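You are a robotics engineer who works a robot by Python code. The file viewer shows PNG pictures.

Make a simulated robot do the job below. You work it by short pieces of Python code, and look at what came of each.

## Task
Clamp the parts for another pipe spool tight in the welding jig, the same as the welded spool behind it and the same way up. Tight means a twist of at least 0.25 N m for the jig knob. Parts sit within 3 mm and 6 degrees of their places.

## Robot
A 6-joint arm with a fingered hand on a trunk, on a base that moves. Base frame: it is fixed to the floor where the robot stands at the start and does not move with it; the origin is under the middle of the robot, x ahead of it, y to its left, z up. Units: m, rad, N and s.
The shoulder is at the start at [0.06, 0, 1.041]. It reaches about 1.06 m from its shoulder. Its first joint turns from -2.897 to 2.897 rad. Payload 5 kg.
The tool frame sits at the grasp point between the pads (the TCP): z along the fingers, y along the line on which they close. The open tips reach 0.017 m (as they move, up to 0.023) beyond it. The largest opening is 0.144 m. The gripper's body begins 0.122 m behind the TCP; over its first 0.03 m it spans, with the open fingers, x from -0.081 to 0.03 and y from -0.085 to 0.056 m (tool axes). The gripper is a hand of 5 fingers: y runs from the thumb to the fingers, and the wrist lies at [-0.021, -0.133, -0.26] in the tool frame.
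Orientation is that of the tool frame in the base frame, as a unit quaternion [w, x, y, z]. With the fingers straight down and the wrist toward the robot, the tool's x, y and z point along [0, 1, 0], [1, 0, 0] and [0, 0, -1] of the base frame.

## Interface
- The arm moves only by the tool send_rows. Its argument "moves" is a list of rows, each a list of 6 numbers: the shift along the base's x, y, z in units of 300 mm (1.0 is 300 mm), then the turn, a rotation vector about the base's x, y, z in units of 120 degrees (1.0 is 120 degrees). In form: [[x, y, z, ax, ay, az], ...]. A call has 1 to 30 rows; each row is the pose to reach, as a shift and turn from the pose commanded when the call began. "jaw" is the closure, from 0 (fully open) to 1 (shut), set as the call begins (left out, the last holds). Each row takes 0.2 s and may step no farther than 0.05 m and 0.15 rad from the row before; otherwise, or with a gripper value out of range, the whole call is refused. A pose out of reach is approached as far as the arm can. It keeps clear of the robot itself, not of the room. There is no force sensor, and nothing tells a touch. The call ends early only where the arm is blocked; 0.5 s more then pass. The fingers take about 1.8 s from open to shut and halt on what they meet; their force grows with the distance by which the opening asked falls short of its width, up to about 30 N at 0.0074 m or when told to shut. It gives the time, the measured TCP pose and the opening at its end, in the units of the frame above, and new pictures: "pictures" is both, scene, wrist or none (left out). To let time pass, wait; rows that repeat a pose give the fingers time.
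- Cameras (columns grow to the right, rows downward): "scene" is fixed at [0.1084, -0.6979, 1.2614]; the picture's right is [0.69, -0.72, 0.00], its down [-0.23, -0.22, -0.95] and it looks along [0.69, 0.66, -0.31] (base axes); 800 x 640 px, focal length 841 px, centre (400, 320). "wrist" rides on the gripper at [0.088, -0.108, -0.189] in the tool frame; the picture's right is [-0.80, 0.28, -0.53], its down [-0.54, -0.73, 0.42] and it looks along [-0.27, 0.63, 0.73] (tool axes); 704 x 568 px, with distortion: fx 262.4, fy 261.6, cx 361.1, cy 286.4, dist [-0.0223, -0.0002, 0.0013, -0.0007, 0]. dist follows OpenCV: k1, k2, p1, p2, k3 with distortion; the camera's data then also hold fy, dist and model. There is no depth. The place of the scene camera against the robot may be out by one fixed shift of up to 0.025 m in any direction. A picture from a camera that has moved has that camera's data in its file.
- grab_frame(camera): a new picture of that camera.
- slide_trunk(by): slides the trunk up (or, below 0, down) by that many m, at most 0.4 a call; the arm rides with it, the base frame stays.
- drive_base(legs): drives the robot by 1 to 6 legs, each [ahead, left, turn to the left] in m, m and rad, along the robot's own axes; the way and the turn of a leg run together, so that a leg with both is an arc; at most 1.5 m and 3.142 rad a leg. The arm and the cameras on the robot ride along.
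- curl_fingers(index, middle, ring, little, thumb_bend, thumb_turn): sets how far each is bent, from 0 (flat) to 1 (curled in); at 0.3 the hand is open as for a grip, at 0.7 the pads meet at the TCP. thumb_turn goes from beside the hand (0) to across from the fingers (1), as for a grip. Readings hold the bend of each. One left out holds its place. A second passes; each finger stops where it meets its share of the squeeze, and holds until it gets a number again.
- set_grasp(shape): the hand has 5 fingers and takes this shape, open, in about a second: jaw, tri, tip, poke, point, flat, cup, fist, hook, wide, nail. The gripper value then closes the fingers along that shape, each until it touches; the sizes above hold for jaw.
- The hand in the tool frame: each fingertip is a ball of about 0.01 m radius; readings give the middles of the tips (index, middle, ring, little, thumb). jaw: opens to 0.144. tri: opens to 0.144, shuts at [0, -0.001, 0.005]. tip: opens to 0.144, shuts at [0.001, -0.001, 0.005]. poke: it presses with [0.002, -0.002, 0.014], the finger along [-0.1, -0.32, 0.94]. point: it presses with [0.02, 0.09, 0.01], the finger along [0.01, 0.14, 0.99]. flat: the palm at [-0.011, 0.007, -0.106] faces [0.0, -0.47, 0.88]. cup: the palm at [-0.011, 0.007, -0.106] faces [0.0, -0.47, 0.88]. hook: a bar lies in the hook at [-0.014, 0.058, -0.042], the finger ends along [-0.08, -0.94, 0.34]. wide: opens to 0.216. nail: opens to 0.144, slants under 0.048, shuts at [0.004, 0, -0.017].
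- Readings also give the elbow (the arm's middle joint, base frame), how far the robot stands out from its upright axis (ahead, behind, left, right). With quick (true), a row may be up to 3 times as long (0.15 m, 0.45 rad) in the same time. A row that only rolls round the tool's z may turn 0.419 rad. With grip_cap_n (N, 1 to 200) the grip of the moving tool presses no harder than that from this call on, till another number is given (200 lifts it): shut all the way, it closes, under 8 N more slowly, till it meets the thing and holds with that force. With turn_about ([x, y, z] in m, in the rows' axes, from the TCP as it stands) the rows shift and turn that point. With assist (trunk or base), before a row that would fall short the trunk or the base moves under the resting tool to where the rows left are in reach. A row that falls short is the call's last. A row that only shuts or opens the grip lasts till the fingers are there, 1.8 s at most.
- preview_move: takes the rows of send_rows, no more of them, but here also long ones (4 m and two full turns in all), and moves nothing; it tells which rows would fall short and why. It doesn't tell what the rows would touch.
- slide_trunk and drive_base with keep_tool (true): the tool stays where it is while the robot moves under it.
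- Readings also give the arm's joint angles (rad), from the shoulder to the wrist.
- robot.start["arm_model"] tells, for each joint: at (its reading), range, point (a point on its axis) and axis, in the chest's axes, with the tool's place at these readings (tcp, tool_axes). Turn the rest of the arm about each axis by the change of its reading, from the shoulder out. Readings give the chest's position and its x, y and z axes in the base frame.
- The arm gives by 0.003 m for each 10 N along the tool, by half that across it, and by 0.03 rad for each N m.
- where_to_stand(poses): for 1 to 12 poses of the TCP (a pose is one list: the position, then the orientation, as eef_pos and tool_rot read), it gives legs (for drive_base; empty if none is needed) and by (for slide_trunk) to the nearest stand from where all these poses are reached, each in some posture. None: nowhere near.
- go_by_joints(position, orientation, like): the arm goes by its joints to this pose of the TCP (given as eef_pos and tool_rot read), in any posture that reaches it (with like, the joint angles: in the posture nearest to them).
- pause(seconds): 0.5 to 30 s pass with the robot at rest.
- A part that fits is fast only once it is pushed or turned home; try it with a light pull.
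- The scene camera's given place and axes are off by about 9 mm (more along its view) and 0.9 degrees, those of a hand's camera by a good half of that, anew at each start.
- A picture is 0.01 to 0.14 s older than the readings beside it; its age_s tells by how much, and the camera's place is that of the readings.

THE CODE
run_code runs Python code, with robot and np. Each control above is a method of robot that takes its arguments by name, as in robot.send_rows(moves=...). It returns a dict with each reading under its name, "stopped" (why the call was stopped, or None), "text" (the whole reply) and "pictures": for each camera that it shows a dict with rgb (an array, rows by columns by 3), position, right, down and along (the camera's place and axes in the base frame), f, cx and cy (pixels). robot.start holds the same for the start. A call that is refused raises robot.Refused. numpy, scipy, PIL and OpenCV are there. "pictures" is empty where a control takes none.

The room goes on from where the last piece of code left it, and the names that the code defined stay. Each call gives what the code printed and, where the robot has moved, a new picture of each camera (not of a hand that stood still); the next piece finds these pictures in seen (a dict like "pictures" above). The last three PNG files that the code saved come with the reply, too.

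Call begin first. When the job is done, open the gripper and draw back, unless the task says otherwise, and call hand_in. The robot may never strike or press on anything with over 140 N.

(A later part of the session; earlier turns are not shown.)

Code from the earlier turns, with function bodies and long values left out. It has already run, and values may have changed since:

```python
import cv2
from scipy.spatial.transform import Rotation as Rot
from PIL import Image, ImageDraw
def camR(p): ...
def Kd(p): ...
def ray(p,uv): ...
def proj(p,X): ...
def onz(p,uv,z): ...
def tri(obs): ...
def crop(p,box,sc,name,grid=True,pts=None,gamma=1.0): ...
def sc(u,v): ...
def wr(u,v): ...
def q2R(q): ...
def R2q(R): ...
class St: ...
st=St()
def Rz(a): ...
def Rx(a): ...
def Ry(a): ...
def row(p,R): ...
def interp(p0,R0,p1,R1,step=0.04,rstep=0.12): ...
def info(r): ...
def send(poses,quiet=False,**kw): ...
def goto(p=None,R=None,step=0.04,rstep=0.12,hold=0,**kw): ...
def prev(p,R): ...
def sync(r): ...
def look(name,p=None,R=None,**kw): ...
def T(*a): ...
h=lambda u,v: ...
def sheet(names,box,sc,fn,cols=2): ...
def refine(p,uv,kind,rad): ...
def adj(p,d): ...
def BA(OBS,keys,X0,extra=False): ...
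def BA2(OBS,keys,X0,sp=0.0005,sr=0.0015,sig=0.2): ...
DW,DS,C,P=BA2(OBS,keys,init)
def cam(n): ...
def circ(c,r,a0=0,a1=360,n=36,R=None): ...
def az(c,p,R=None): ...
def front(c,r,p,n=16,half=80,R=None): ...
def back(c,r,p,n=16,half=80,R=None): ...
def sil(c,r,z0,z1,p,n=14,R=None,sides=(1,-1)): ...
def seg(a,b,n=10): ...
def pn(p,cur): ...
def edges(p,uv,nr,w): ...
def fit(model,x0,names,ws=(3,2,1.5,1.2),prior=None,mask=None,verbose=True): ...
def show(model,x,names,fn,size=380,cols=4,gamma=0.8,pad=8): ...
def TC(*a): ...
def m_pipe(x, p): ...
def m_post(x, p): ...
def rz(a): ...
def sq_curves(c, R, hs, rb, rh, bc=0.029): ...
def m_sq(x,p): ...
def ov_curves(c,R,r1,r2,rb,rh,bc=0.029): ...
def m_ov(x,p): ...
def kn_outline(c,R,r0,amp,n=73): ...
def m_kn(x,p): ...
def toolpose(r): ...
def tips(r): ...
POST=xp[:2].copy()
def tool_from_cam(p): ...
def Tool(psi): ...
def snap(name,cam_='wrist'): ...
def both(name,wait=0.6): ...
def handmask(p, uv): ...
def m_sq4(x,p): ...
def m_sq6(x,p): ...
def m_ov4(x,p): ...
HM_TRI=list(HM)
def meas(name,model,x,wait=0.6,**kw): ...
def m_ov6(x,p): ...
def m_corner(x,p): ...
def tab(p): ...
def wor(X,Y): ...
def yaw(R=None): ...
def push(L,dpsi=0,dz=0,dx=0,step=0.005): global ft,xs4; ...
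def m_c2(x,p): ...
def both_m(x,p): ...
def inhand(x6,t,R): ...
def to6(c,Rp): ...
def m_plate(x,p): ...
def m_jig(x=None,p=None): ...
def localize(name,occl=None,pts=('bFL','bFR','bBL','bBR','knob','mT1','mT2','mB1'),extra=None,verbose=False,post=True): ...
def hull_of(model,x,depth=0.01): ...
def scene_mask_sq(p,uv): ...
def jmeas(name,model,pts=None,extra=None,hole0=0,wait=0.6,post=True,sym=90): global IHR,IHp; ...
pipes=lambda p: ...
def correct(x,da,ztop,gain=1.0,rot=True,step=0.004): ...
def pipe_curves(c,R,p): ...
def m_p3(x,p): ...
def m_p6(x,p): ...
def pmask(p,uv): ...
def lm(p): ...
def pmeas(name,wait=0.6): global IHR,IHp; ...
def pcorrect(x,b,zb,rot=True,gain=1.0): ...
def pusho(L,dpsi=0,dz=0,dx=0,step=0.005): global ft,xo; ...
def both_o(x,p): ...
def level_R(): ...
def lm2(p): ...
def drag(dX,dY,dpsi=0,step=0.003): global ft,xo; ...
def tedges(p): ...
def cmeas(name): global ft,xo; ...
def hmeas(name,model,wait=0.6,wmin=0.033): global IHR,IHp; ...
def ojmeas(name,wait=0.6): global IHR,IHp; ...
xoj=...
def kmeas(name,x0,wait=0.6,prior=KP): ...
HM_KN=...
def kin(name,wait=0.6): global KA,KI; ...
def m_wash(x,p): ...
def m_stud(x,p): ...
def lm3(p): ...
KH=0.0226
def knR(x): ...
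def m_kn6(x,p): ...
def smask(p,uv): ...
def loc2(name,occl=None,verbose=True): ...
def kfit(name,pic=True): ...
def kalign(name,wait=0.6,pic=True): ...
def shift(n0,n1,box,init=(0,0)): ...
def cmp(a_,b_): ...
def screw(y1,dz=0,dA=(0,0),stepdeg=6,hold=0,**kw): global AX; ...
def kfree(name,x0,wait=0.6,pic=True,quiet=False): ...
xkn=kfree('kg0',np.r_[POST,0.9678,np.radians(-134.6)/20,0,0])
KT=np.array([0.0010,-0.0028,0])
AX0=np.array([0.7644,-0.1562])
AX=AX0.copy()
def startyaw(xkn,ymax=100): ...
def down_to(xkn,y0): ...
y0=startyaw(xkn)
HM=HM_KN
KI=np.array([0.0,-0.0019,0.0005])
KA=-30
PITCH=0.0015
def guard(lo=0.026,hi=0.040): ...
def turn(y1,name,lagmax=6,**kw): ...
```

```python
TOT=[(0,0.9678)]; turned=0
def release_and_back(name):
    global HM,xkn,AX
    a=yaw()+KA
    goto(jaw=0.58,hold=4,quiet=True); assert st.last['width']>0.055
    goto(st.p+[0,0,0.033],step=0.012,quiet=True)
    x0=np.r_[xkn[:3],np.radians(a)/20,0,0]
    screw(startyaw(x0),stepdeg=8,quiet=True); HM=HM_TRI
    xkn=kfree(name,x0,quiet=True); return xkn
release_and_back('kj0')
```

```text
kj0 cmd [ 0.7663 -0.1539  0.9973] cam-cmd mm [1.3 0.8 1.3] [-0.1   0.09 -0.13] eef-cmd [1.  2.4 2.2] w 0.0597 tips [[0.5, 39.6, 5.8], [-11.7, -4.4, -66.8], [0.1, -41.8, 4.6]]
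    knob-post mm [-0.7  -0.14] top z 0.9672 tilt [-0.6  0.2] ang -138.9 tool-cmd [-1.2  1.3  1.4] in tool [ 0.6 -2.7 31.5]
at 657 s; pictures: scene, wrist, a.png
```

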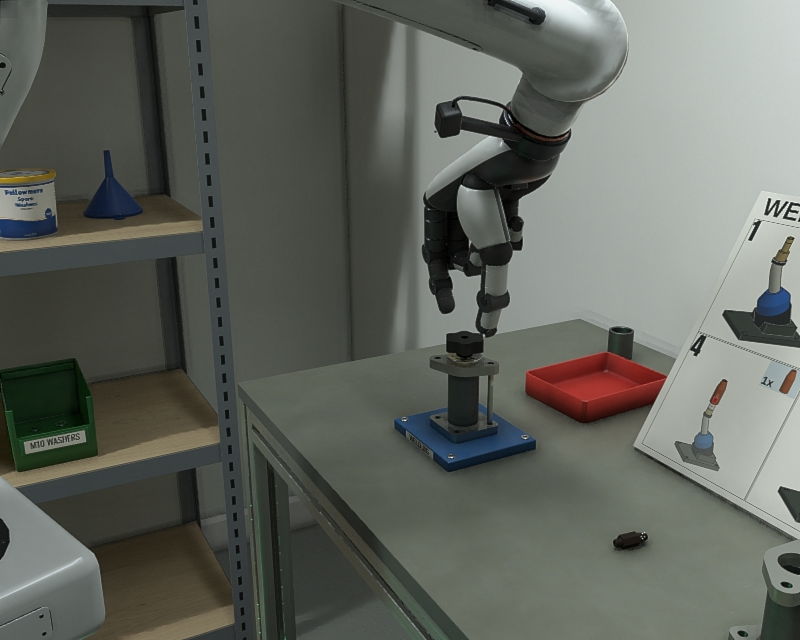

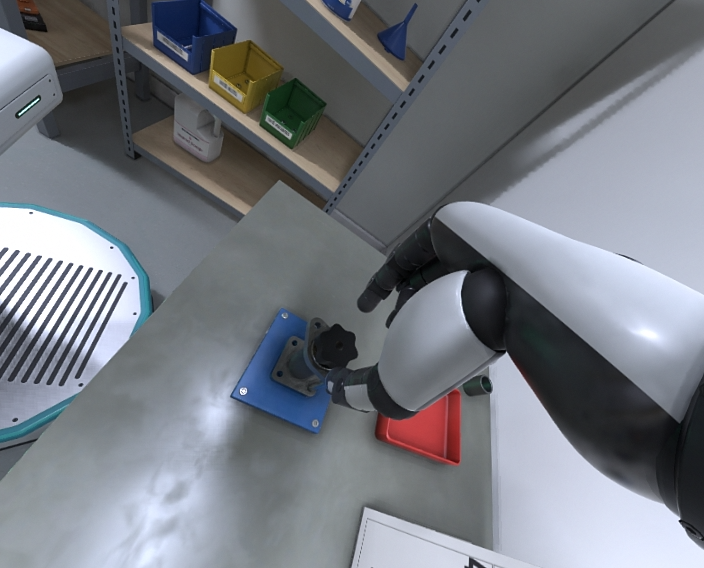

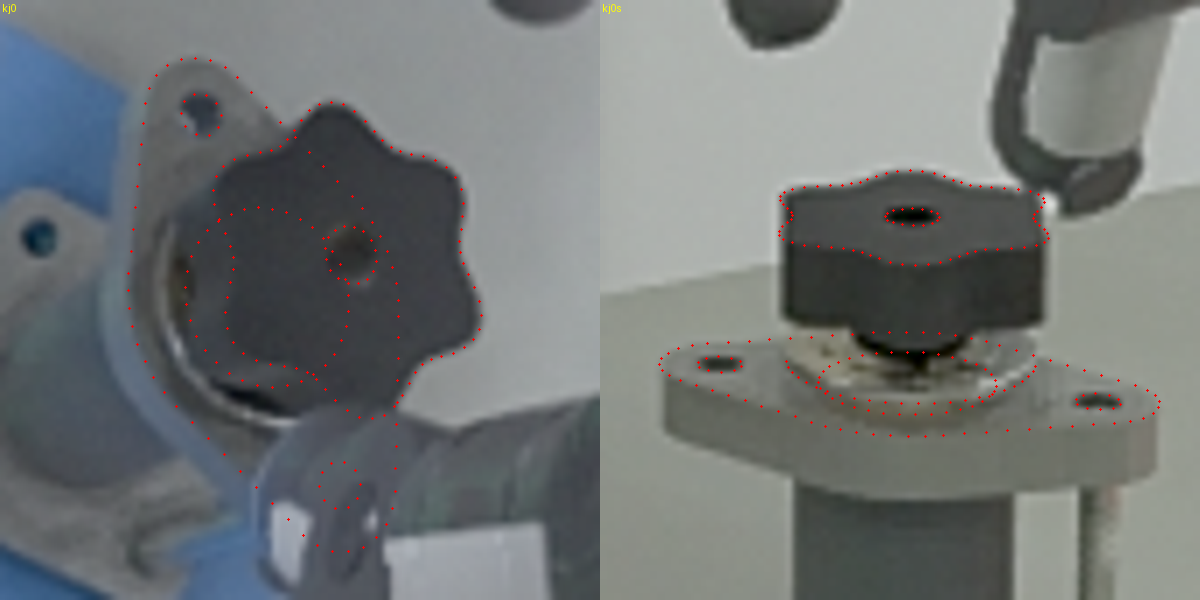

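```python
PITCH=0.00125; AX=np.array([0.7644,-0.1556])
def down_to(xkn,y0):
    R=Tool(y0)
    goto(np.r_[AX,st.p[2]]-R@KT,R,quiet=True)
    goto(np.r_[AX,xkn[2]-0.0018]-R@KT,R,step=0.008,quiet=True)
    assert not st.last['stopped']
def grip(name,cap=16):
    global HM,KI,KA
    goto(jaw=0.68,hold=1,grip_cap_n=8,quiet=True); goto(jaw=1.0,hold=6,grip_cap_n=8,quiet=True); goto(jaw=1.0,hold=2,grip_cap_n=cap,quiet=True)
    HM=HM_KN; KI=np.array([-0.0007,-0.0014,0.001]); KA=-30
    kin(name,0.5); assert abs(KA+30)<5
def stroke(tag,n=4,total=180):
    y0=startyaw(xkn); down_to(xkn,y0); grip(tag+'g')
    for i in range(n):
        ka=turn(y0-total*(i+1)/n,tag+str(i))
        if ka>-26: print('LAG'); return False
    release_and_back(tag+'f'); return True
for tag in ('s3','s4','s5'):
    if not stroke(tag,3): break
```

```text
s3g cmd [ 0.7663 -0.1533  0.9654] cam-cmd mm [-0.1  3.1  1. ] [-0.15  0.17  0.11] eef-cmd [-0.5  2.9  1.7] w 0.0291 tips [[1.6, 21.0, 6.4], [-11.2, -3.0, -83.2], [-0.2, -29.0, 3.8]]
    knob [ 0.7671 -0.1534  0.9653] in tool [-1.9 -2.7  1.1] ang-yaw -29.7
s30 cmd [ 0.7673 -0.156   0.9652] cam-cmd mm [-0.5  3.1  1.1] [ 0.15 -0.02  0.25] eef-cmd [-0.1  3.3  2. ] w 0.0282 tips [[1.3, 21.5, 5.7], [-11.2, -3.0, -83.2], [1.2, -28.8, 4.1]]
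    knob [ 0.7639 -0.1547  0.9655] in tool [-1.1 -3.2  0.8] ang-yaw -29.7
s31 cmd [ 0.7655 -0.1584  0.965 ] cam-cmd mm [1.2 1.6 1.8] [-0.08  0.1   0.09] eef-cmd [1.3 2.4 0.6] w 0.029 tips [[1.2, 21.0, 5.9], [-11.2, -3.0, -83.2], [-0.2, -29.9, 3.8]]
    knob [ 0.7633 -0.1554  0.9657] in tool [-1.6 -3.3  1.1] ang-yaw -29.0
s32 cmd [ 0.7625 -0.1579  0.9648] cam-cmd mm [0.4 2.3 1.6] [ 0.03 -0.17  0.16] eef-cmd [1.1 2.3 2.2] w 0.0285 tips [[1.2, 21.0, 5.9], [-11.2, -3.0, -83.2], [-0.4, -28.7, 3.6]]
    knob [ 0.762  -0.1528  0.965 ] in tool [-1.7 -2.4  1.4] ang-yaw -28.5
s3f cmd [ 0.7662 -0.1532  0.9978] cam-cmd mm [0.5 1.2 0.9] [-0.23 -0.02  0.06] eef-cmd [-0.2  1.9  0.7] w 0.0586 tips [[0.2, 40.1, 5.9], [-12.1, -6.0, -67.0], [-0.9, -41.5, 4.6]]
    knob-post mm [-0.63 -0.04] top z 0.9665 tilt [-0.5  0.1] ang -137.2 tool-cmd [-2.1  1.4  1.1] in tool [-0.4 -2.9 32.4]
s4g cmd [ 0.7662 -0.1532  0.9647] cam-cmd mm [-0.5  2.7  2.3] [-0.09  0.02  0.21] eef-cmd [-0.3  3.   3.8] w 0.0279 tips [[0.3, 22.1, 5.8], [-11.9, -3.6, -83.0], [0.1, -29.1, 3.9]]
    knob [ 0.7657 -0.1534  0.9655] in tool [-0.8 -2.7  1.5] ang-yaw -30.1
s40 cmd [ 0.7674 -0.156   0.9645] cam-cmd mm [0.  1.4 1.6] [-0.2  -0.31  0.28] eef-cmd [-0.1  3.1  1.7] w 0.0276 tips [[0.3, 22.1, 5.8], [-11.9, -3.6, -83.0], [0.1, -29.1, 3.9]]
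    knob [ 0.7646 -0.156   0.9647] in tool [-0.8 -3.   1.4] ang-yaw -29.5
s41 cmd [ 0.7656 -0.1583  0.9643] cam-cmd mm [0.9 0.8 2.9] [-0.5  -0.02  0.48] eef-cmd [0.4 2.7 1.3] w 0.0272 tips [[0.2, 21.0, 5.8], [-11.9, -3.6, -83.0], [0.1, -29.1, 3.9]]
    knob [ 0.7638 -0.1557  0.9656] in tool [-0.7 -3.1  1.6] ang-yaw -29.9
s42 cmd [ 0.7626 -0.158   0.9641] cam-cmd mm [-0.5  1.4  1.5] [0.19 0.37 0.06] eef-cmd [0.9 2.1 3.7] w 0.0271 tips [[0.2, 21.0, 5.8], [-11.9, -3.6, -83.0], [0.1, -29.1, 3.9]]
    knob [ 0.7622 -0.1537  0.9638] in tool [-0.7 -2.8  1.8] ang-yaw -29.7
s4f cmd [ 0.7662 -0.1532  0.9971] cam-cmd mm [-0.5  0.7  0.5] [-0.1   0.05 -0.05] eef-cmd [0.5 1.6 2.4] w 0.0604 tips [[-0.2, 41.9, 6.0], [-12.0, -4.7, -66.6], [-0.2, -42.7, 4.2]]
    knob-post mm [-0.82 -0.16] top z 0.9660 tilt [-0.6  0.2] ang -137.3 tool-cmd [-1.8  1.7  1.2] in tool [-0.1 -3.5 32.3]
s5g cmd [ 0.7662 -0.1532  0.9642] cam-cmd mm [-0.7  2.1  0.9] [-0.1   0.07 -0.09] eef-cmd [0.4 2.2 0.4] w 0.0297 tips [[1.1, 21.5, 6.0], [-12.2, -3.3, -83.5], [0.1, -28.1, 4.3]]
    knob [ 0.7661 -0.1537  0.9639] in tool [-1.4 -2.3  1.2] ang-yaw -29.0
s50 cmd [ 0.7674 -0.156   0.964 ] cam-cmd mm [-0.7  2.5  0.4] [-0.06 -0.13  0.41] eef-cmd [0.2 2.8 2.3] w 0.0286 tips [[1.3, 20.7, 6.2], [-11.3, -2.8, -83.6], [0.1, -28.1, 4.3]]
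    knob [ 0.7639 -0.1551  0.9635] in tool [-0.9 -3.1  1. ] ang-yaw -28.4
s51 cmd [ 0.7656 -0.1583  0.9638] cam-cmd mm [0.5 1.  1.4] [-0.02  0.    0.28] eef-cmd [0.8 2.3 1.3] w 0.0281 tips [[0.2, 22.3, 4.9], [-11.3, -2.8, -83.6], [0.6, -28.7, 4.0]]
    knob [ 0.764  -0.1559  0.9642] in tool [-0.5 -2.5  1.1] ang-yaw -31.8
s52 cmd [ 0.7626 -0.158   0.9636] cam-cmd mm [0.3 1.8 0.4] [0.15 0.18 0.1 ] eef-cmd [1.8 2.  0.9] w 0.028 tips [[0.2, 22.3, 4.9], [-11.3, -2.8, -83.6], [-0.6, -28.9, 4.2]]
    knob [ 0.7622 -0.1539  0.9626] in tool [-1.4 -1.9  1.4] ang-yaw -28.4
s5f cmd [ 0.7661 -0.1532  0.9966] cam-cmd mm [-0.3 -0.   2. ] [-0.01 -0.36  0.01] eef-cmd [0.9 1.1 3.4] w 0.0618 tips [[0.8, 41.2, 4.0], [-12.7, -5.5, -67.2], [0.1, -41.6, 4.0]]
    knob-post mm [-0.61 -0.05] top z 0.9653 tilt [-0.5  0.2] ang -136.5 tool-cmd [-1.8  0.8  2.2] in tool [ 0.2 -2.6 33.5]
at 730 s; pictures: scene, wrist, a.png
```

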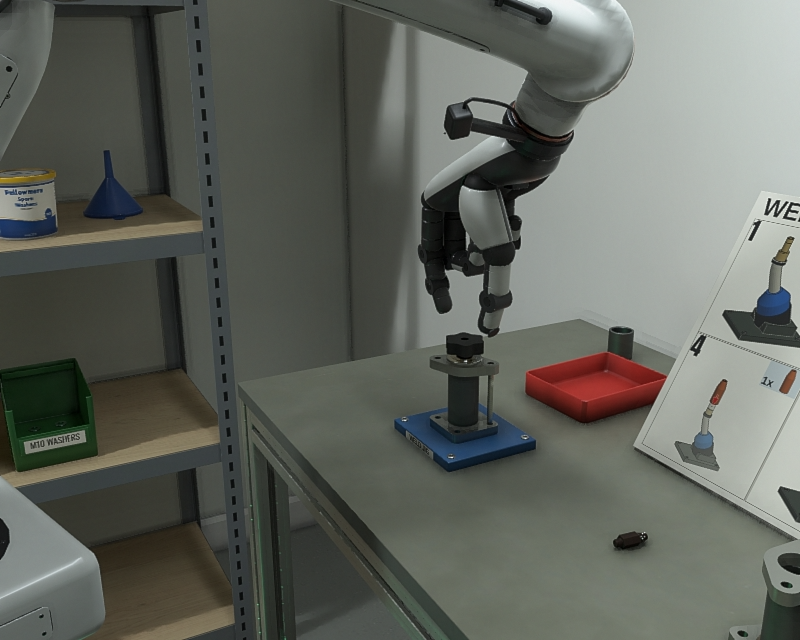

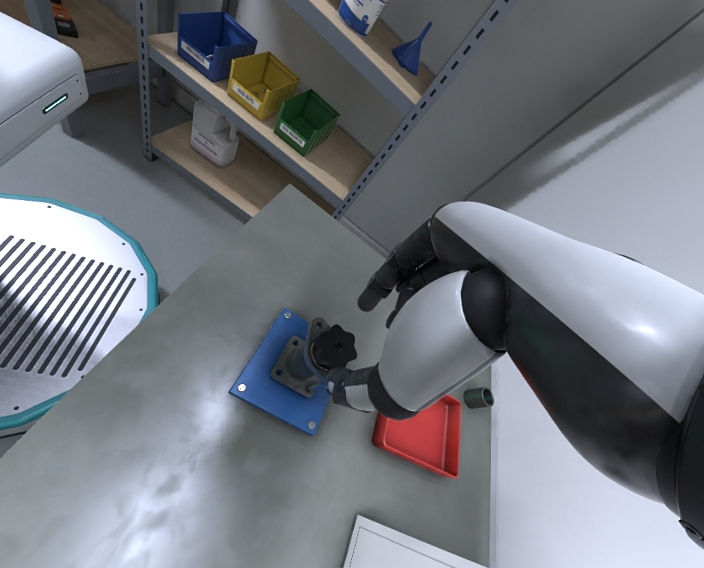

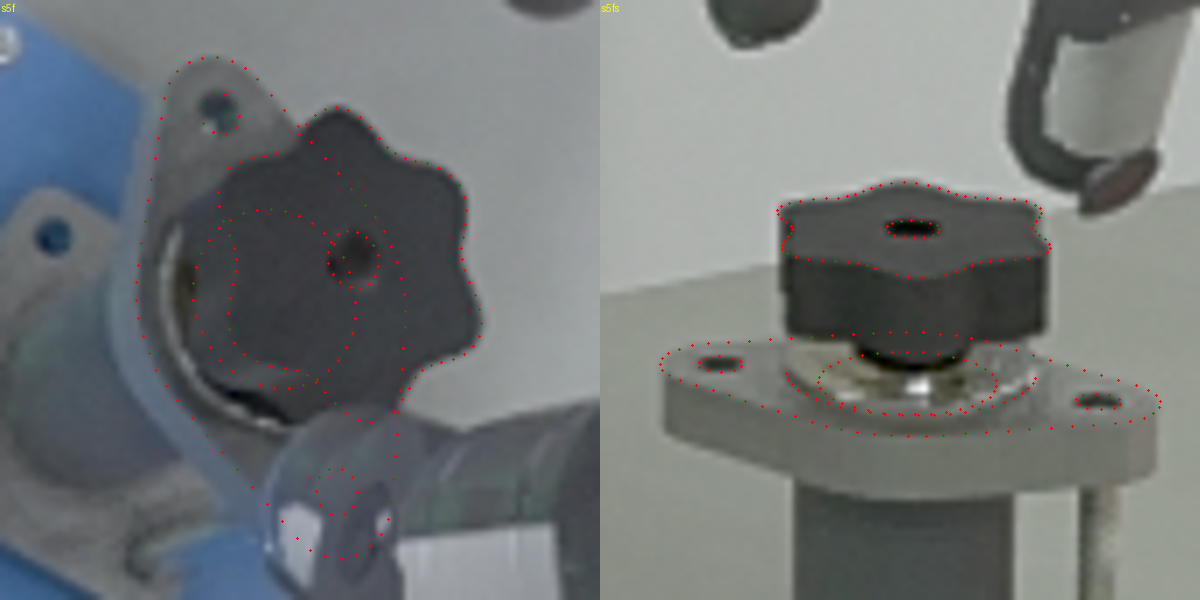

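```python
def down_to(xkn,y0):
    R=Tool(y0)
    goto(np.r_[AX,st.p[2]]-R@KT,R,quiet=True)
    goto(np.r_[AX,xkn[2]-0.0026]-R@KT,R,step=0.008,quiet=True)
    assert not st.last['stopped']
def guard(lo=0.024,hi=0.040):
    w=st.last['width']; assert lo<w<hi and not st.last['stopped'],('grip?',w,st.last['stopped'])
for tag in ('s6','s7'):
    if not stroke(tag,6): break
```

```text
s6g cmd [ 0.7662 -0.1532  0.9627] cam-cmd mm [0.5 3.3 3.1] [ 0.12 -0.27  0.14] eef-cmd [0.8 2.1 2.3] w 0.027 tips [[1.2, 21.1, 6.3], [-12.4, -2.6, -82.9], [0.3, -28.5, 4.1]]
    knob [ 0.7662 -0.1527  0.9646] in tool [-0.3 -2.8  1.3] ang-yaw -29.5
s60 cmd [ 0.7671 -0.1544  0.9626] cam-cmd mm [1.1 1.9 1.3] [-0.15  0.09  0.16] eef-cmd [1.8 3.2 2.6] w 0.027 tips [[0.1, 20.5, 5.5], [-12.4, -2.6, -82.9], [0.3, -28.5, 4.1]]
    knob [ 0.7668 -0.1551  0.9625] in tool [-1.  -2.8  1.4] ang-yaw -29.9
s61 cmd [ 0.7674 -0.1559  0.9625] cam-cmd mm [0.1 1.5 1.7] [-0.11 -0.17  0.09] eef-cmd [-0.1  2.8  3. ] w 0.0268 tips [[0.1, 20.5, 5.5], [-12.4, -2.6, -82.9], [0.3, -28.5, 4.1]]
    knob [ 0.7649 -0.1558  0.9631] in tool [-0.7 -2.8  1.1] ang-yaw -30.5
s62 cmd [ 0.7668 -0.1574  0.9624] cam-cmd mm [0.5 1.8 1.3] [-0.19  0.02  0.29] eef-cmd [0.6 2.7 2.8] w 0.0267 tips [[0.4, 21.7, 6.9], [-12.4, -2.6, -82.9], [0.9, -28.8, 4.4]]
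    knob [ 0.7647 -0.1552  0.9626] in tool [-0.4 -2.6  1.1] ang-yaw -31.2
s63 cmd [ 0.7656 -0.1583  0.9623] cam-cmd mm [0.3 2.2 1.4] [0.01 0.25 0.32] eef-cmd [1.1 1.7 2.3] w 0.026 tips [[0.8, 21.5, 6.3], [-12.4, -2.6, -82.9], [-0.2, -29.7, 4.1]]
    knob [ 0.7635 -0.1543  0.9623] in tool [-0.5 -3.   1.4] ang-yaw -30.8
s64 cmd [ 0.7641 -0.1586  0.9622] cam-cmd mm [-0.1  1.2  2. ] [-0.16  0.43  0.03] eef-cmd [0.  2.4 1.8] w 0.0276 tips [[1.9, 22.1, 5.9], [-12.4, -2.6, -82.9], [-0.2, -28.7, 4.3]]
    knob [ 0.7625 -0.1554  0.9627] in tool [-1.  -2.2  1.5] ang-yaw -28.3
s65 cmd [ 0.7626 -0.158   0.9621] cam-cmd mm [0.6 2.1 1.7] [-0.09  0.15  0.12] eef-cmd [0.6 1.8 1.8] w 0.0274 tips [[-0.4, 21.9, 5.4], [-12.4, -2.6, -82.9], [0.3, -28.0, 4.3]]
    knob [ 0.7625 -0.1541  0.962 ] in tool [-1.3 -1.6  1.7] ang-yaw -29.1
s6f cmd [ 0.7661 -0.1532  0.9951] cam-cmd mm [0.5 0.7 0.5] [ 0.14 -0.11 -0.02] eef-cmd [-0.2  1.7  0.6] w 0.0609 tips [[-0.9, 40.1, 6.5], [-11.8, -4.5, -66.6], [-0.9, -41.6, 4.0]]
    knob-post mm [-0.62 -0.11] top z 0.9648 tilt [-0.5  0.3] ang -135.6 tool-cmd [-1.4  1.   1.1] in tool [ 0.4 -3.  31.4]
s7g cmd [ 0.7661 -0.1532  0.9622] cam-cmd mm [-0.6  2.2  0.1] [ 0.08 -0.   -0.05] eef-cmd [0.7 3.  0.7] w 0.0294 tips [[-0.3, 22.2, 5.3], [-12.1, -2.7, -83.1], [-0.1, -28.8, 4.1]]
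    knob [ 0.7663 -0.1528  0.9613] in tool [-1.3 -1.6  0.9] ang-yaw -29.6
s70 cmd [ 0.7671 -0.1544  0.9621] cam-cmd mm [-0.   0.8  1.5] [ 0.02 -0.29 -0.01] eef-cmd [-0.   1.9  0.9] w 0.0289 tips [[1.0, 22.1, 4.7], [-12.1, -2.7, -83.1], [-0.4, -29.0, 4.7]]
    knob [ 0.7666 -0.1556  0.9626] in tool [-1.1 -1.8  0.9] ang-yaw -28.8
s71 cmd [ 0.7674 -0.1559  0.962 ] cam-cmd mm [0.5 1.9 0.9] [-0.02  0.06  0.32] eef-cmd [-0.5  2.2  0.8] w 0.0294 tips [[1.0, 22.1, 4.7], [-12.1, -2.7, -83.1], [-1.4, -29.3, 4.4]]
    knob [ 0.7659 -0.1558  0.9623] in tool [-1.3 -2.4  0.6] ang-yaw -29.1
s72 cmd [ 0.7668 -0.1573  0.9618] cam-cmd mm [0.5 1.2 2. ] [-0.17  0.13  0.13] eef-cmd [0.6 2.1 1.5] w 0.0286 tips [[-0.9, 21.8, 5.3], [-12.4, -3.0, -84.0], [0.2, -28.1, 3.8]]
    knob [ 0.7648 -0.1566  0.9634] in tool [-1.2 -2.3  0.5] ang-yaw -29.5
s73 cmd [ 0.7656 -0.1583  0.9617] cam-cmd mm [-0.7  1.6  0.4] [0.07 0.21 0.21] eef-cmd [0.4 2.1 1.7] w 0.0286 tips [[-0.9, 21.8, 5.3], [-12.4, -3.0, -84.0], [-0.8, -27.2, 4.0]]
    knob [ 0.7631 -0.1557  0.9616] in tool [-0.6 -2.   0.6] ang-yaw -30.6
s74 cmd [ 0.7641 -0.1586  0.9616] cam-cmd mm [0.9 1.7 1.5] [-0.09  0.19  0.11] eef-cmd [1.1 1.3 2. ] w 0.0285 tips [[-0.9, 21.8, 5.3], [-12.4, -3.0, -84.0], [-1.3, -27.4, 3.9]]
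    knob [ 0.7628 -0.1556  0.9624] in tool [-1.8 -1.8  0.7] ang-yaw -28.3
s75 cmd [ 0.7627 -0.158   0.9615] cam-cmd mm [0.2 2.1 1.6] [0.14 0.09 0.32] eef-cmd [0.8 2.6 1. ] w 0.0287 tips [[-0.9, 21.8, 5.3], [-12.4, -3.0, -84.0], [-1.3, -27.4, 3.9]]
    knob [ 0.7617 -0.1541  0.9622] in tool [-1.7 -1.5  0.9] ang-yaw -28.4
s7f cmd [ 0.766  -0.1531  0.9945] cam-cmd mm [0.5 1.9 1.5] [0.07 0.13 0.05] eef-cmd [ 1.5  3.2 -0.1] w 0.0598 tips [[0.3, 39.9, 5.7], [-12.1, -4.9, -67.0], [0.2, -41.9, 4.1]]
    knob-post mm [-0.32  0.02] top z 0.9640 tilt [-0.7  0.2] ang -133.8 tool-cmd [-1.5  2.4  1.8] in tool [-0.5 -4.1 32.4]
at 786 s; pictures: scene, wrist, a.png
```

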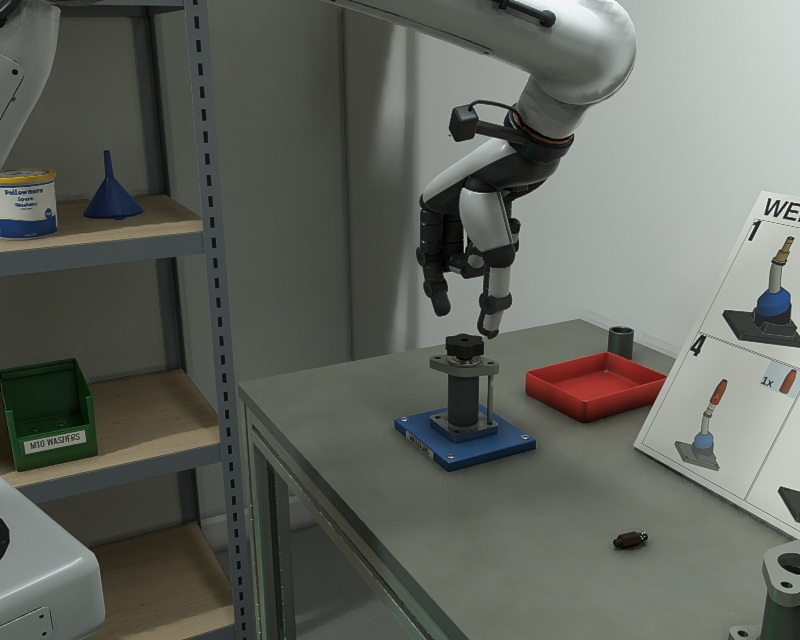

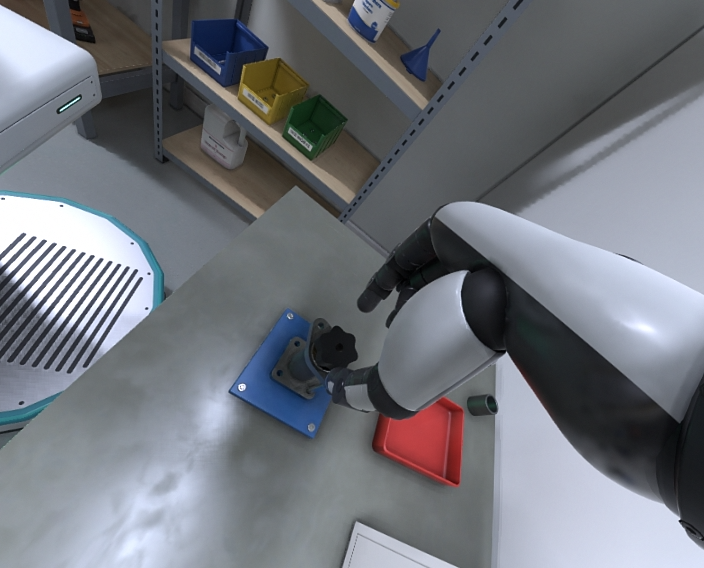

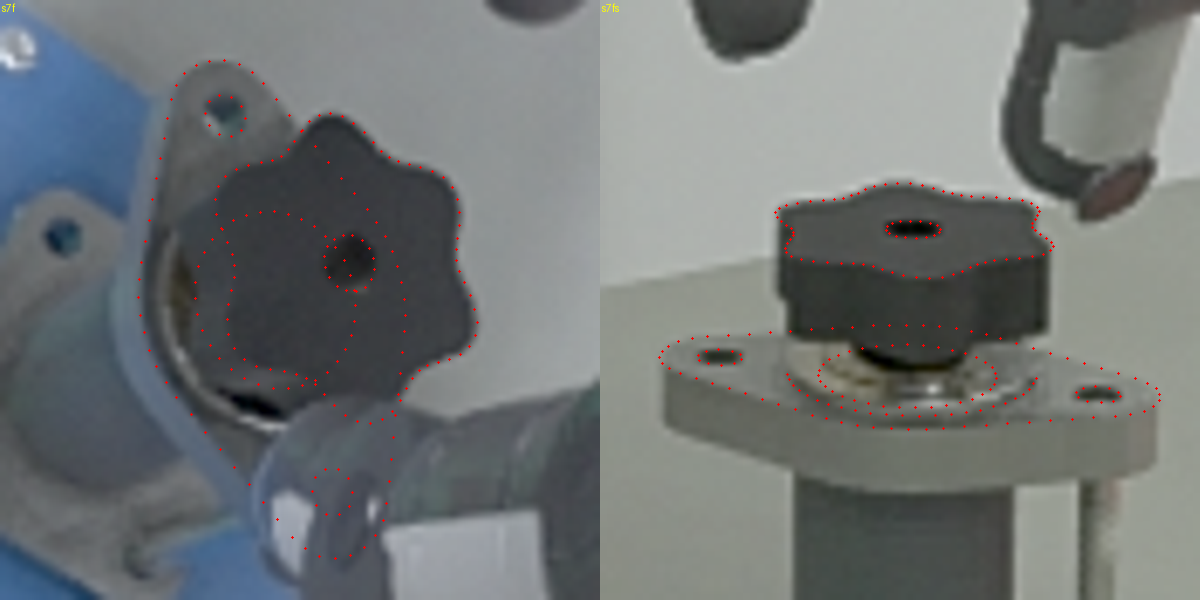

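```python
import io,contextlib
def kq(name):
    with contextlib.redirect_stdout(io.StringIO()): kin(name,0.5)
    r=st.last; t,R=tool_from_cam(cam(name))
    e1=np.degrees(Rot.from_matrix(R@st.R.T).as_rotvec()); e2=np.degrees(Rot.from_matrix(q2R(r['tool_rot'])@st.R.T).as_rotvec())
    print(name,'yaw %.1f knob %.1f lag %.1f'%(yaw(),KA+yaw(R),KA+30),'rz err cam %.2f eef %.2f'%(e1[2],e2[2]),'w',r['width'],'in tool',(KI*1000).round(1),'tips',(np.array(r['fingertips'])[[0,4]]*1000).round(1).tolist())
def fstroke(tag,seg=15,total=180):
    y0=startyaw(xkn); down_to(xkn,y0); grip(tag+'g')
    for i in range(int(total/seg)):
        y1=y0-seg*(i+1)
        screw(y1,dz=PITCH*(y1-yaw())/360,quiet=True,stepdeg=5); guard(); kq(tag+'_%d'%i)
        if KA>-26: print('LAG'); return False
    release_and_back(tag+'f'); return True
ok=fstroke('s8')
```

```text
s8g cmd [ 0.766  -0.1531  0.9614] cam-cmd mm [0.7 1.9 1. ] [ 0.   -0.01 -0.23] eef-cmd [1.1 2.4 2.6] w 0.0285 tips [[0.5, 22.1, 6.3], [-12.5, -3.1, -83.7], [-0.1, -28.9, 3.8]]
    knob [ 0.7673 -0.153   0.9613] in tool [-1.  -1.6  1.1] ang-yaw -29.5
s8_0 yaw 61.2 knob 32.0 lag 0.7 rz err cam 0.09 eef 0.12 w 0.028 in tool [-0.5 -1.8  1. ] tips [[0.5, 22.1, 6.3], [0.0, -29.1, 4.3]]
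s8_1 yaw 46.2 knob 17.8 lag 1.4 rz err cam 0.25 eef 0.25 w 0.0282 in tool [-0.9 -2.   1. ] tips [[0.5, 22.1, 6.3], [-0.4, -28.8, 3.6]]
s8_2 yaw 31.2 knob 0.6 lag -0.9 rz err cam 0.33 eef 0.32 w 0.0273 in tool [-0.7 -2.1  0.8] tips [[-0.2, 21.6, 6.3], [1.3, -29.6, 4.2]]
s8_3 yaw 16.2 knob -14.0 lag -0.2 rz err cam -0.01 eef 0.09 w 0.0281 in tool [-0.7 -2.3  0.6] tips [[-0.2, 21.6, 6.3], [0.0, -28.8, 4.1]]
s8_4 yaw 1.2 knob -29.0 lag -0.3 rz err cam 0.17 eef 0.04 w 0.0282 in tool [-0.8 -2.1  0.7] tips [[-0.2, 21.6, 6.3], [0.0, -28.8, 4.1]]
s8_5 yaw -13.8 knob -43.4 lag 0.4 rz err cam -0.01 eef 0.02 w 0.0282 in tool [-1.2 -2.1  0.7] tips [[-0.2, 21.6, 6.3], [0.5, -28.7, 4.1]]
s8_6 yaw -28.8 knob -58.2 lag 0.3 rz err cam 0.34 eef 0.33 w 0.0281 in tool [-1.1 -2.3  0.6] tips [[-0.2, 21.6, 6.3], [-0.2, -28.2, 3.9]]
s8_7 yaw -43.8 knob -73.8 lag -0.3 rz err cam 0.28 eef 0.24 w 0.0282 in tool [-0.8 -2.2  0.7] tips [[-0.2, 21.6, 6.3], [0.0, -27.9, 4.7]]
s8_8 yaw -58.8 knob -89.0 lag -0.2 rz err cam 0.05 eef -0.07 w 0.0282 in tool [-1.  -2.2  1. ] tips [[-0.2, 21.6, 6.3], [0.0, -29.5, 3.5]]
s8_9 yaw -73.8 knob -102.8 lag 0.9 rz err cam 0.14 eef 0.04 w 0.0282 in tool [-1.5 -1.9  1.1] tips [[-0.2, 21.6, 6.3], [-0.3, -27.7, 3.9]]
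s8_10 yaw -88.8 knob -116.7 lag 1.8 rz err cam 0.31 eef 0.32 w 0.0281 in tool [-2.  -1.4  1.3] tips [[-0.2, 21.6, 6.3], [-1.1, -28.5, 4.1]]
s8_11 yaw -103.8 knob -133.8 lag -0.1 rz err cam 0.16 eef 0.16 w 0.0287 in tool [-1.3 -1.   1.4] tips [[-0.2, 21.6, 6.3], [1.3, -28.0, 4.0]]
s8f cmd [ 0.766  -0.1531  0.9938] cam-cmd mm [2.6 1.3 1.2] [ 0.05 -0.35  0.1 ] eef-cmd [1.6 1.6 0. ] w 0.0607 tips [[0.2, 40.0, 5.6], [-12.6, -5.3, -66.9], [-0.2, -42.3, 4.2]]
    knob-post mm [-1.54 -0.56] top z 0.9640 tilt [-0.7  0.3] ang -134.0 tool-cmd [-0.4  2.   0.6] in tool [ 2.  -4.9 30.4]
at 820 s; pictures: scene, wrist, a.png
```

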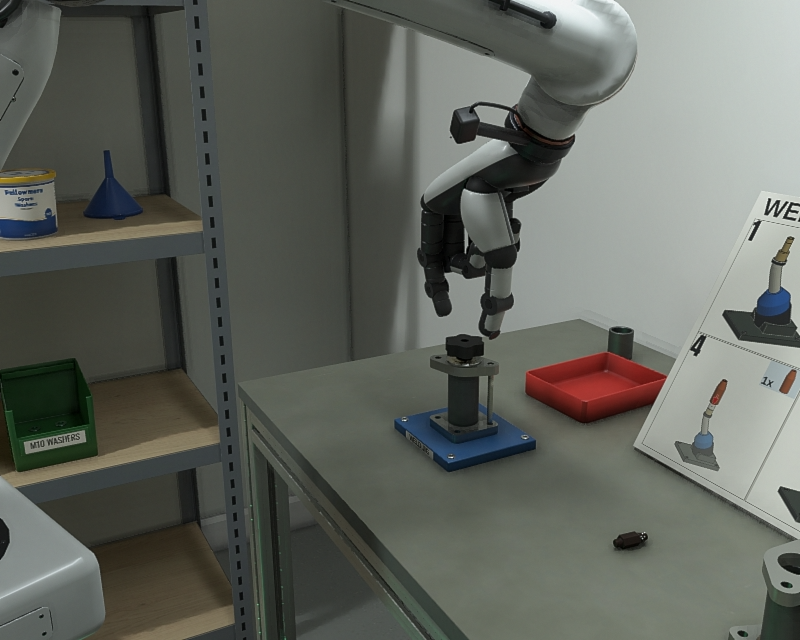

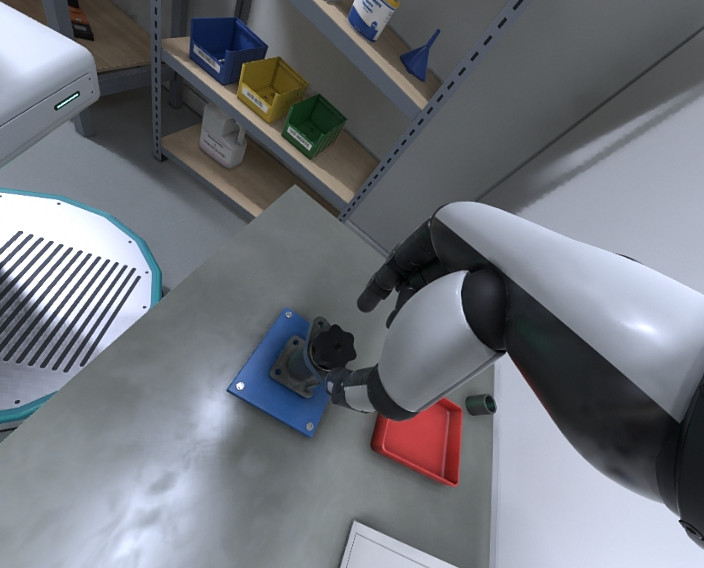

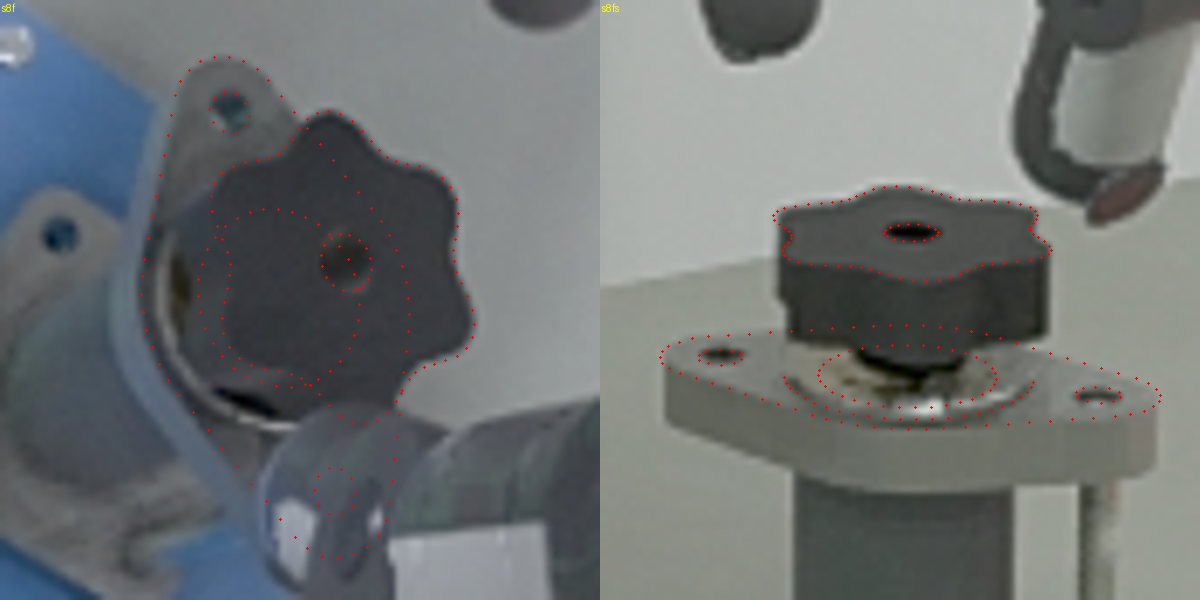

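```python
ns=['kg0s','kj0s','s3fs','s4fs','s5fs','s6fs','s7fs','s8fs']
for a_,b_ in zip(ns,ns[1:]): print(b_,'knob',shift(a_,b_,(448,328,478,348)).round(2),'oval L',shift(a_,b_,(427,354,445,372)).round(2),'oval R',shift(a_,b_,(482,356,502,376)).round(2),'pipe',shift(a_,b_,(442,380,484,412)).round(2))
def ovfit(name,xk_):
    c=xk_[:3]; H=np.r_[kn_outline(c,np.eye(3),0.023,0),kn_outline(c-[0,0,KH],np.eye(3),0.020,0)]
    def mk(p,uv):
        hull=cv2.convexHull(proj(p,H).astype(np.float32))
        return handmask(p,uv)*np.array([cv2.pointPolygonTest(hull,(float(u),float(v)),True)<-2 for u,v in uv])
    x=fit(m_ov6,xoj,[name,name+'s'],mask=mk,prior=[0.002,0.002,0.0005,0.005,0.0005,0.0005],verbose=False)
    print(name,'oval-post',((x[:2]-POST)*1000).round(2),'z %.4f'%x[2],'ang %.1f'%np.degrees(x[3]*20),np.degrees(x[4:]*20).round(1)); return x
for n in ('s5f','s6f','s7f','s8f'): xo_=ovfit(n,xkn)
ims=[crop(cam(n),(420,320,510,445),4,None,gamma=0.7) for n in ('s6fs','s7fs','s8fs')]
S=Image.new('RGB',(1080,500))
for i,im in enumerate(ims): S.paste(im,(i*360,0))
S.save('a.png')
```

```text
kj0s knob [-0.47  0.66] oval L [-0.01 -0.04] oval R [-0.01 -0.  ] pipe [-0.07  0.03]
s3fs knob [0.58 0.48] oval L [0.01 0.  ] oval R [ 0.03 -0.  ] pipe [-0.   -0.03]
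s4fs knob [0.09 0.57] oval L [-0.02  0.02] oval R [0.   0.02] pipe [ 0.01 -0.09]
s5fs knob [0.1  0.55] oval L [0. 0.] oval R [ 0.05 -0.  ] pipe [0.   0.03]
s6fs knob [-0.11  0.56] oval L [-0.01  0.  ] oval R [-0.05  0.03] pipe [ 0.02 -0.08]
s7fs knob [-0.3   0.56] oval L [-0.01  0.01] oval R [0.03 0.03] pipe [-0.01  0.01]
s8fs knob [0.27 0.48] oval L [ 0.38 -0.24] oval R [-0.07  0.25] pipe [0.03 0.06]
s5f oval-post [-0.23  0.6 ] z 0.9406 ang -63.2 [-0.6  0.3]
s6f oval-post [-0.29  0.52] z 0.9407 ang -63.4 [-0.6  0.2]
s7f oval-post [-0.19  0.63] z 0.9406 ang -63.3 [-0.7  0.3]
s8f oval-post [-0.73  0.12] z 0.9409 ang -64.8 [-0.4  0.4]
at 820 s; pictures: a.png
```

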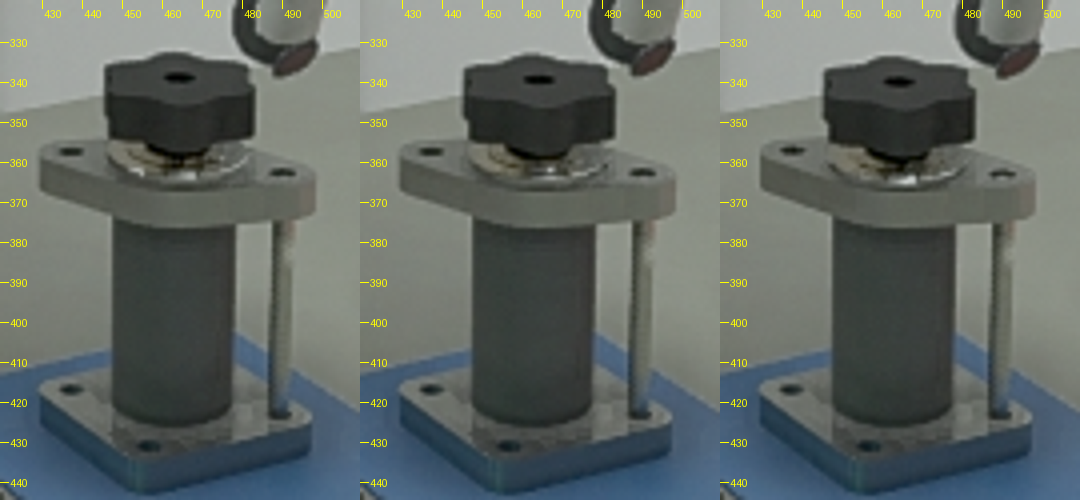

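```python
xoj0=xoj.copy(); xoj=xoj.copy(); xoj[3]=np.radians(-64.8)/20
xkn[:3]=[0.7637,-0.1549,0.9635]
y0=startyaw(xkn); down_to(xkn,y0); grip('s9g',cap=25)
for i in range(20):
    screw(yaw()-8,dz=-PITCH*8/360,quiet=True,stepdeg=4); guard(0.022); kq('s9_%d'%i)
    e=np.degrees(Rot.from_matrix(tool_from_cam(cam('s9_%d'%i))[1]@st.R.T).as_rotvec())[2]
    if KA>-26.5 or e>0.7: print('resistance'); break
sheet(['s9g','s9_%d'%i],(315,300,395,380),6,'a.png')
```

```text
s9g cmd [ 0.766  -0.1531  0.9609] cam-cmd mm [0.6 0.4 0.5] [-0.05 -0.34 -0.01] eef-cmd [1.6 1.8 1.5] w 0.0275 tips [[1.2, 21.1, 6.1], [-11.9, -2.4, -82.7], [0.0, -29.3, 4.2]]
    knob [ 0.7659 -0.1548  0.9604] in tool [ 0.2 -2.1  1. ] ang-yaw -29.0
s9_0 yaw 68.0 knob 41.5 lag 3.3 rz err cam 0.26 eef 0.36 w 0.0274 in tool [-0.  -2.   0.9] tips [[1.6, 21.5, 5.8], [-0.6, -28.5, 3.9]]
s9_1 yaw 60.0 knob 34.0 lag 3.8 rz err cam 0.25 eef 0.24 w 0.0269 in tool [-0.2 -2.1  0.9] tips [[1.6, 21.5, 5.8], [-0.6, -28.5, 3.9]]
resistance
at 830 s; pictures: scene, wrist, a.png
```

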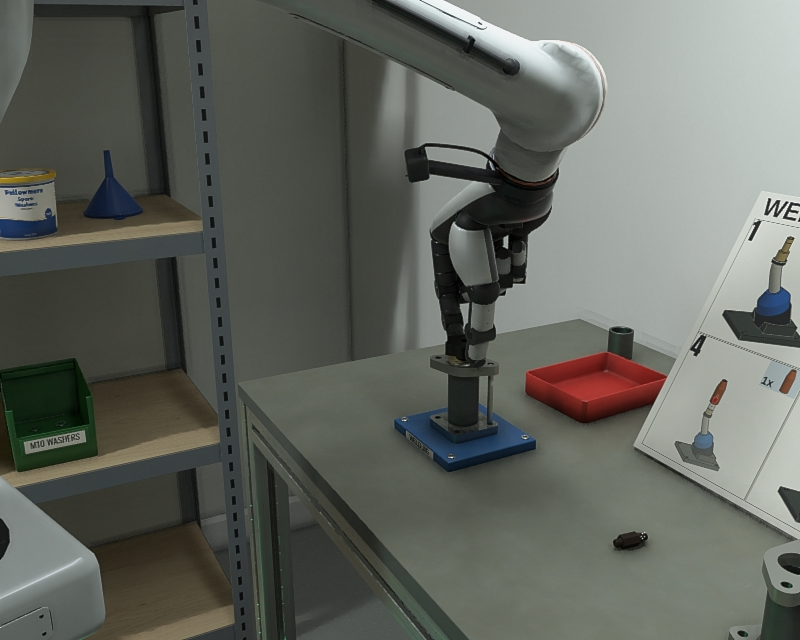

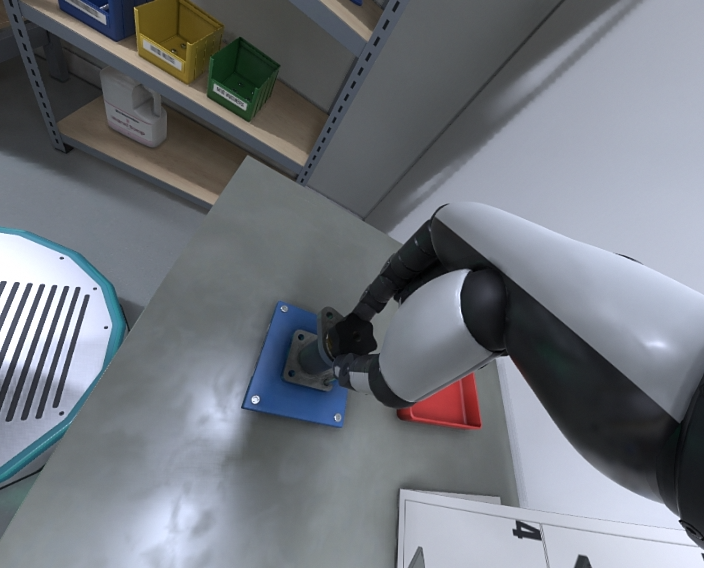

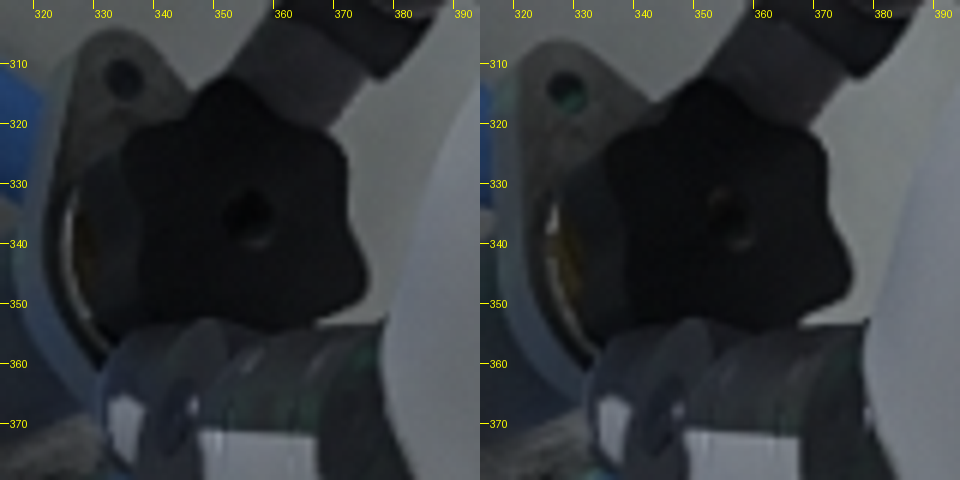

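```python
for i in range(2,16):
    screw(yaw()-6,dz=-PITCH*6/360,quiet=True,stepdeg=3); guard(0.022); kq('s9_%d'%i)
    e=np.degrees(Rot.from_matrix(tool_from_cam(cam('s9_%d'%i))[1]@st.R.T).as_rotvec())[2]
    if KA>-20 or e>1.0: print('resistance'); break
sheet(['s9g','s9_%d'%i],(315,300,395,380),6,'a.png')
```

```text
s9_2 yaw 54.0 knob 26.3 lag 2.1 rz err cam 0.24 eef 0.29 w 0.0269 in tool [ 0.2 -1.9  0.9] tips [[1.6, 21.5, 5.8], [-0.2, -27.7, 3.9]]
s9_3 yaw 48.0 knob 20.9 lag 2.7 rz err cam 0.25 eef 0.20 w 0.0269 in tool [ 0.1 -1.9  0.9] tips [[1.6, 21.5, 5.8], [-0.2, -27.7, 3.9]]
s9_4 yaw 42.0 knob 14.8 lag 2.3 rz err cam 0.57 eef 0.50 w 0.0266 in tool [ 0.2 -2.   0.9] tips [[1.6, 21.5, 5.8], [0.7, -27.5, 4.7]]
s9_5 yaw 36.0 knob 8.2 lag 1.9 rz err cam 0.38 eef 0.45 w 0.0266 in tool [ 0.4 -2.1  0.9] tips [[1.6, 21.5, 5.8], [0.7, -27.5, 4.7]]
s9_6 yaw 30.0 knob 2.5 lag 2.1 rz err cam 0.35 eef 0.29 w 0.0266 in tool [ 0.4 -2.1  0.9] tips [[1.6, 21.5, 5.8], [0.7, -27.5, 4.7]]
s9_7 yaw 24.0 knob -2.5 lag 2.9 rz err cam 0.71 eef 0.79 w 0.0265 in tool [ 0.3 -2.3  0.9] tips [[1.6, 21.5, 5.8], [-0.2, -29.3, 4.1]]
s9_8 yaw 18.0 knob -9.0 lag 2.4 rz err cam 0.66 eef 0.59 w 0.0262 in tool [ 0.5 -2.4  0.6] tips [[1.6, 21.5, 5.8], [0.7, -28.1, 4.2]]
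s9_9 yaw 12.0 knob -14.5 lag 2.7 rz err cam 0.84 eef 0.86 w 0.0262 in tool [ 0.8 -2.3  0.6] tips [[1.6, 21.5, 5.8], [0.7, -28.1, 4.2]]
s9_10 yaw 6.0 knob -22.4 lag 0.8 rz err cam 0.92 eef 1.01 w 0.0262 in tool [ 0.2 -2.3  0.7] tips [[-0.1, 22.1, 5.8], [0.7, -28.1, 4.2]]
s9_11 yaw -0.0 knob -27.8 lag 1.2 rz err cam 1.03 eef 1.01 w 0.0262 in tool [ 0.1 -2.   0.8] tips [[-0.1, 22.1, 5.8], [0.1, -28.0, 4.2]]
resistance
at 843 s; pictures: scene, wrist, a.png
```

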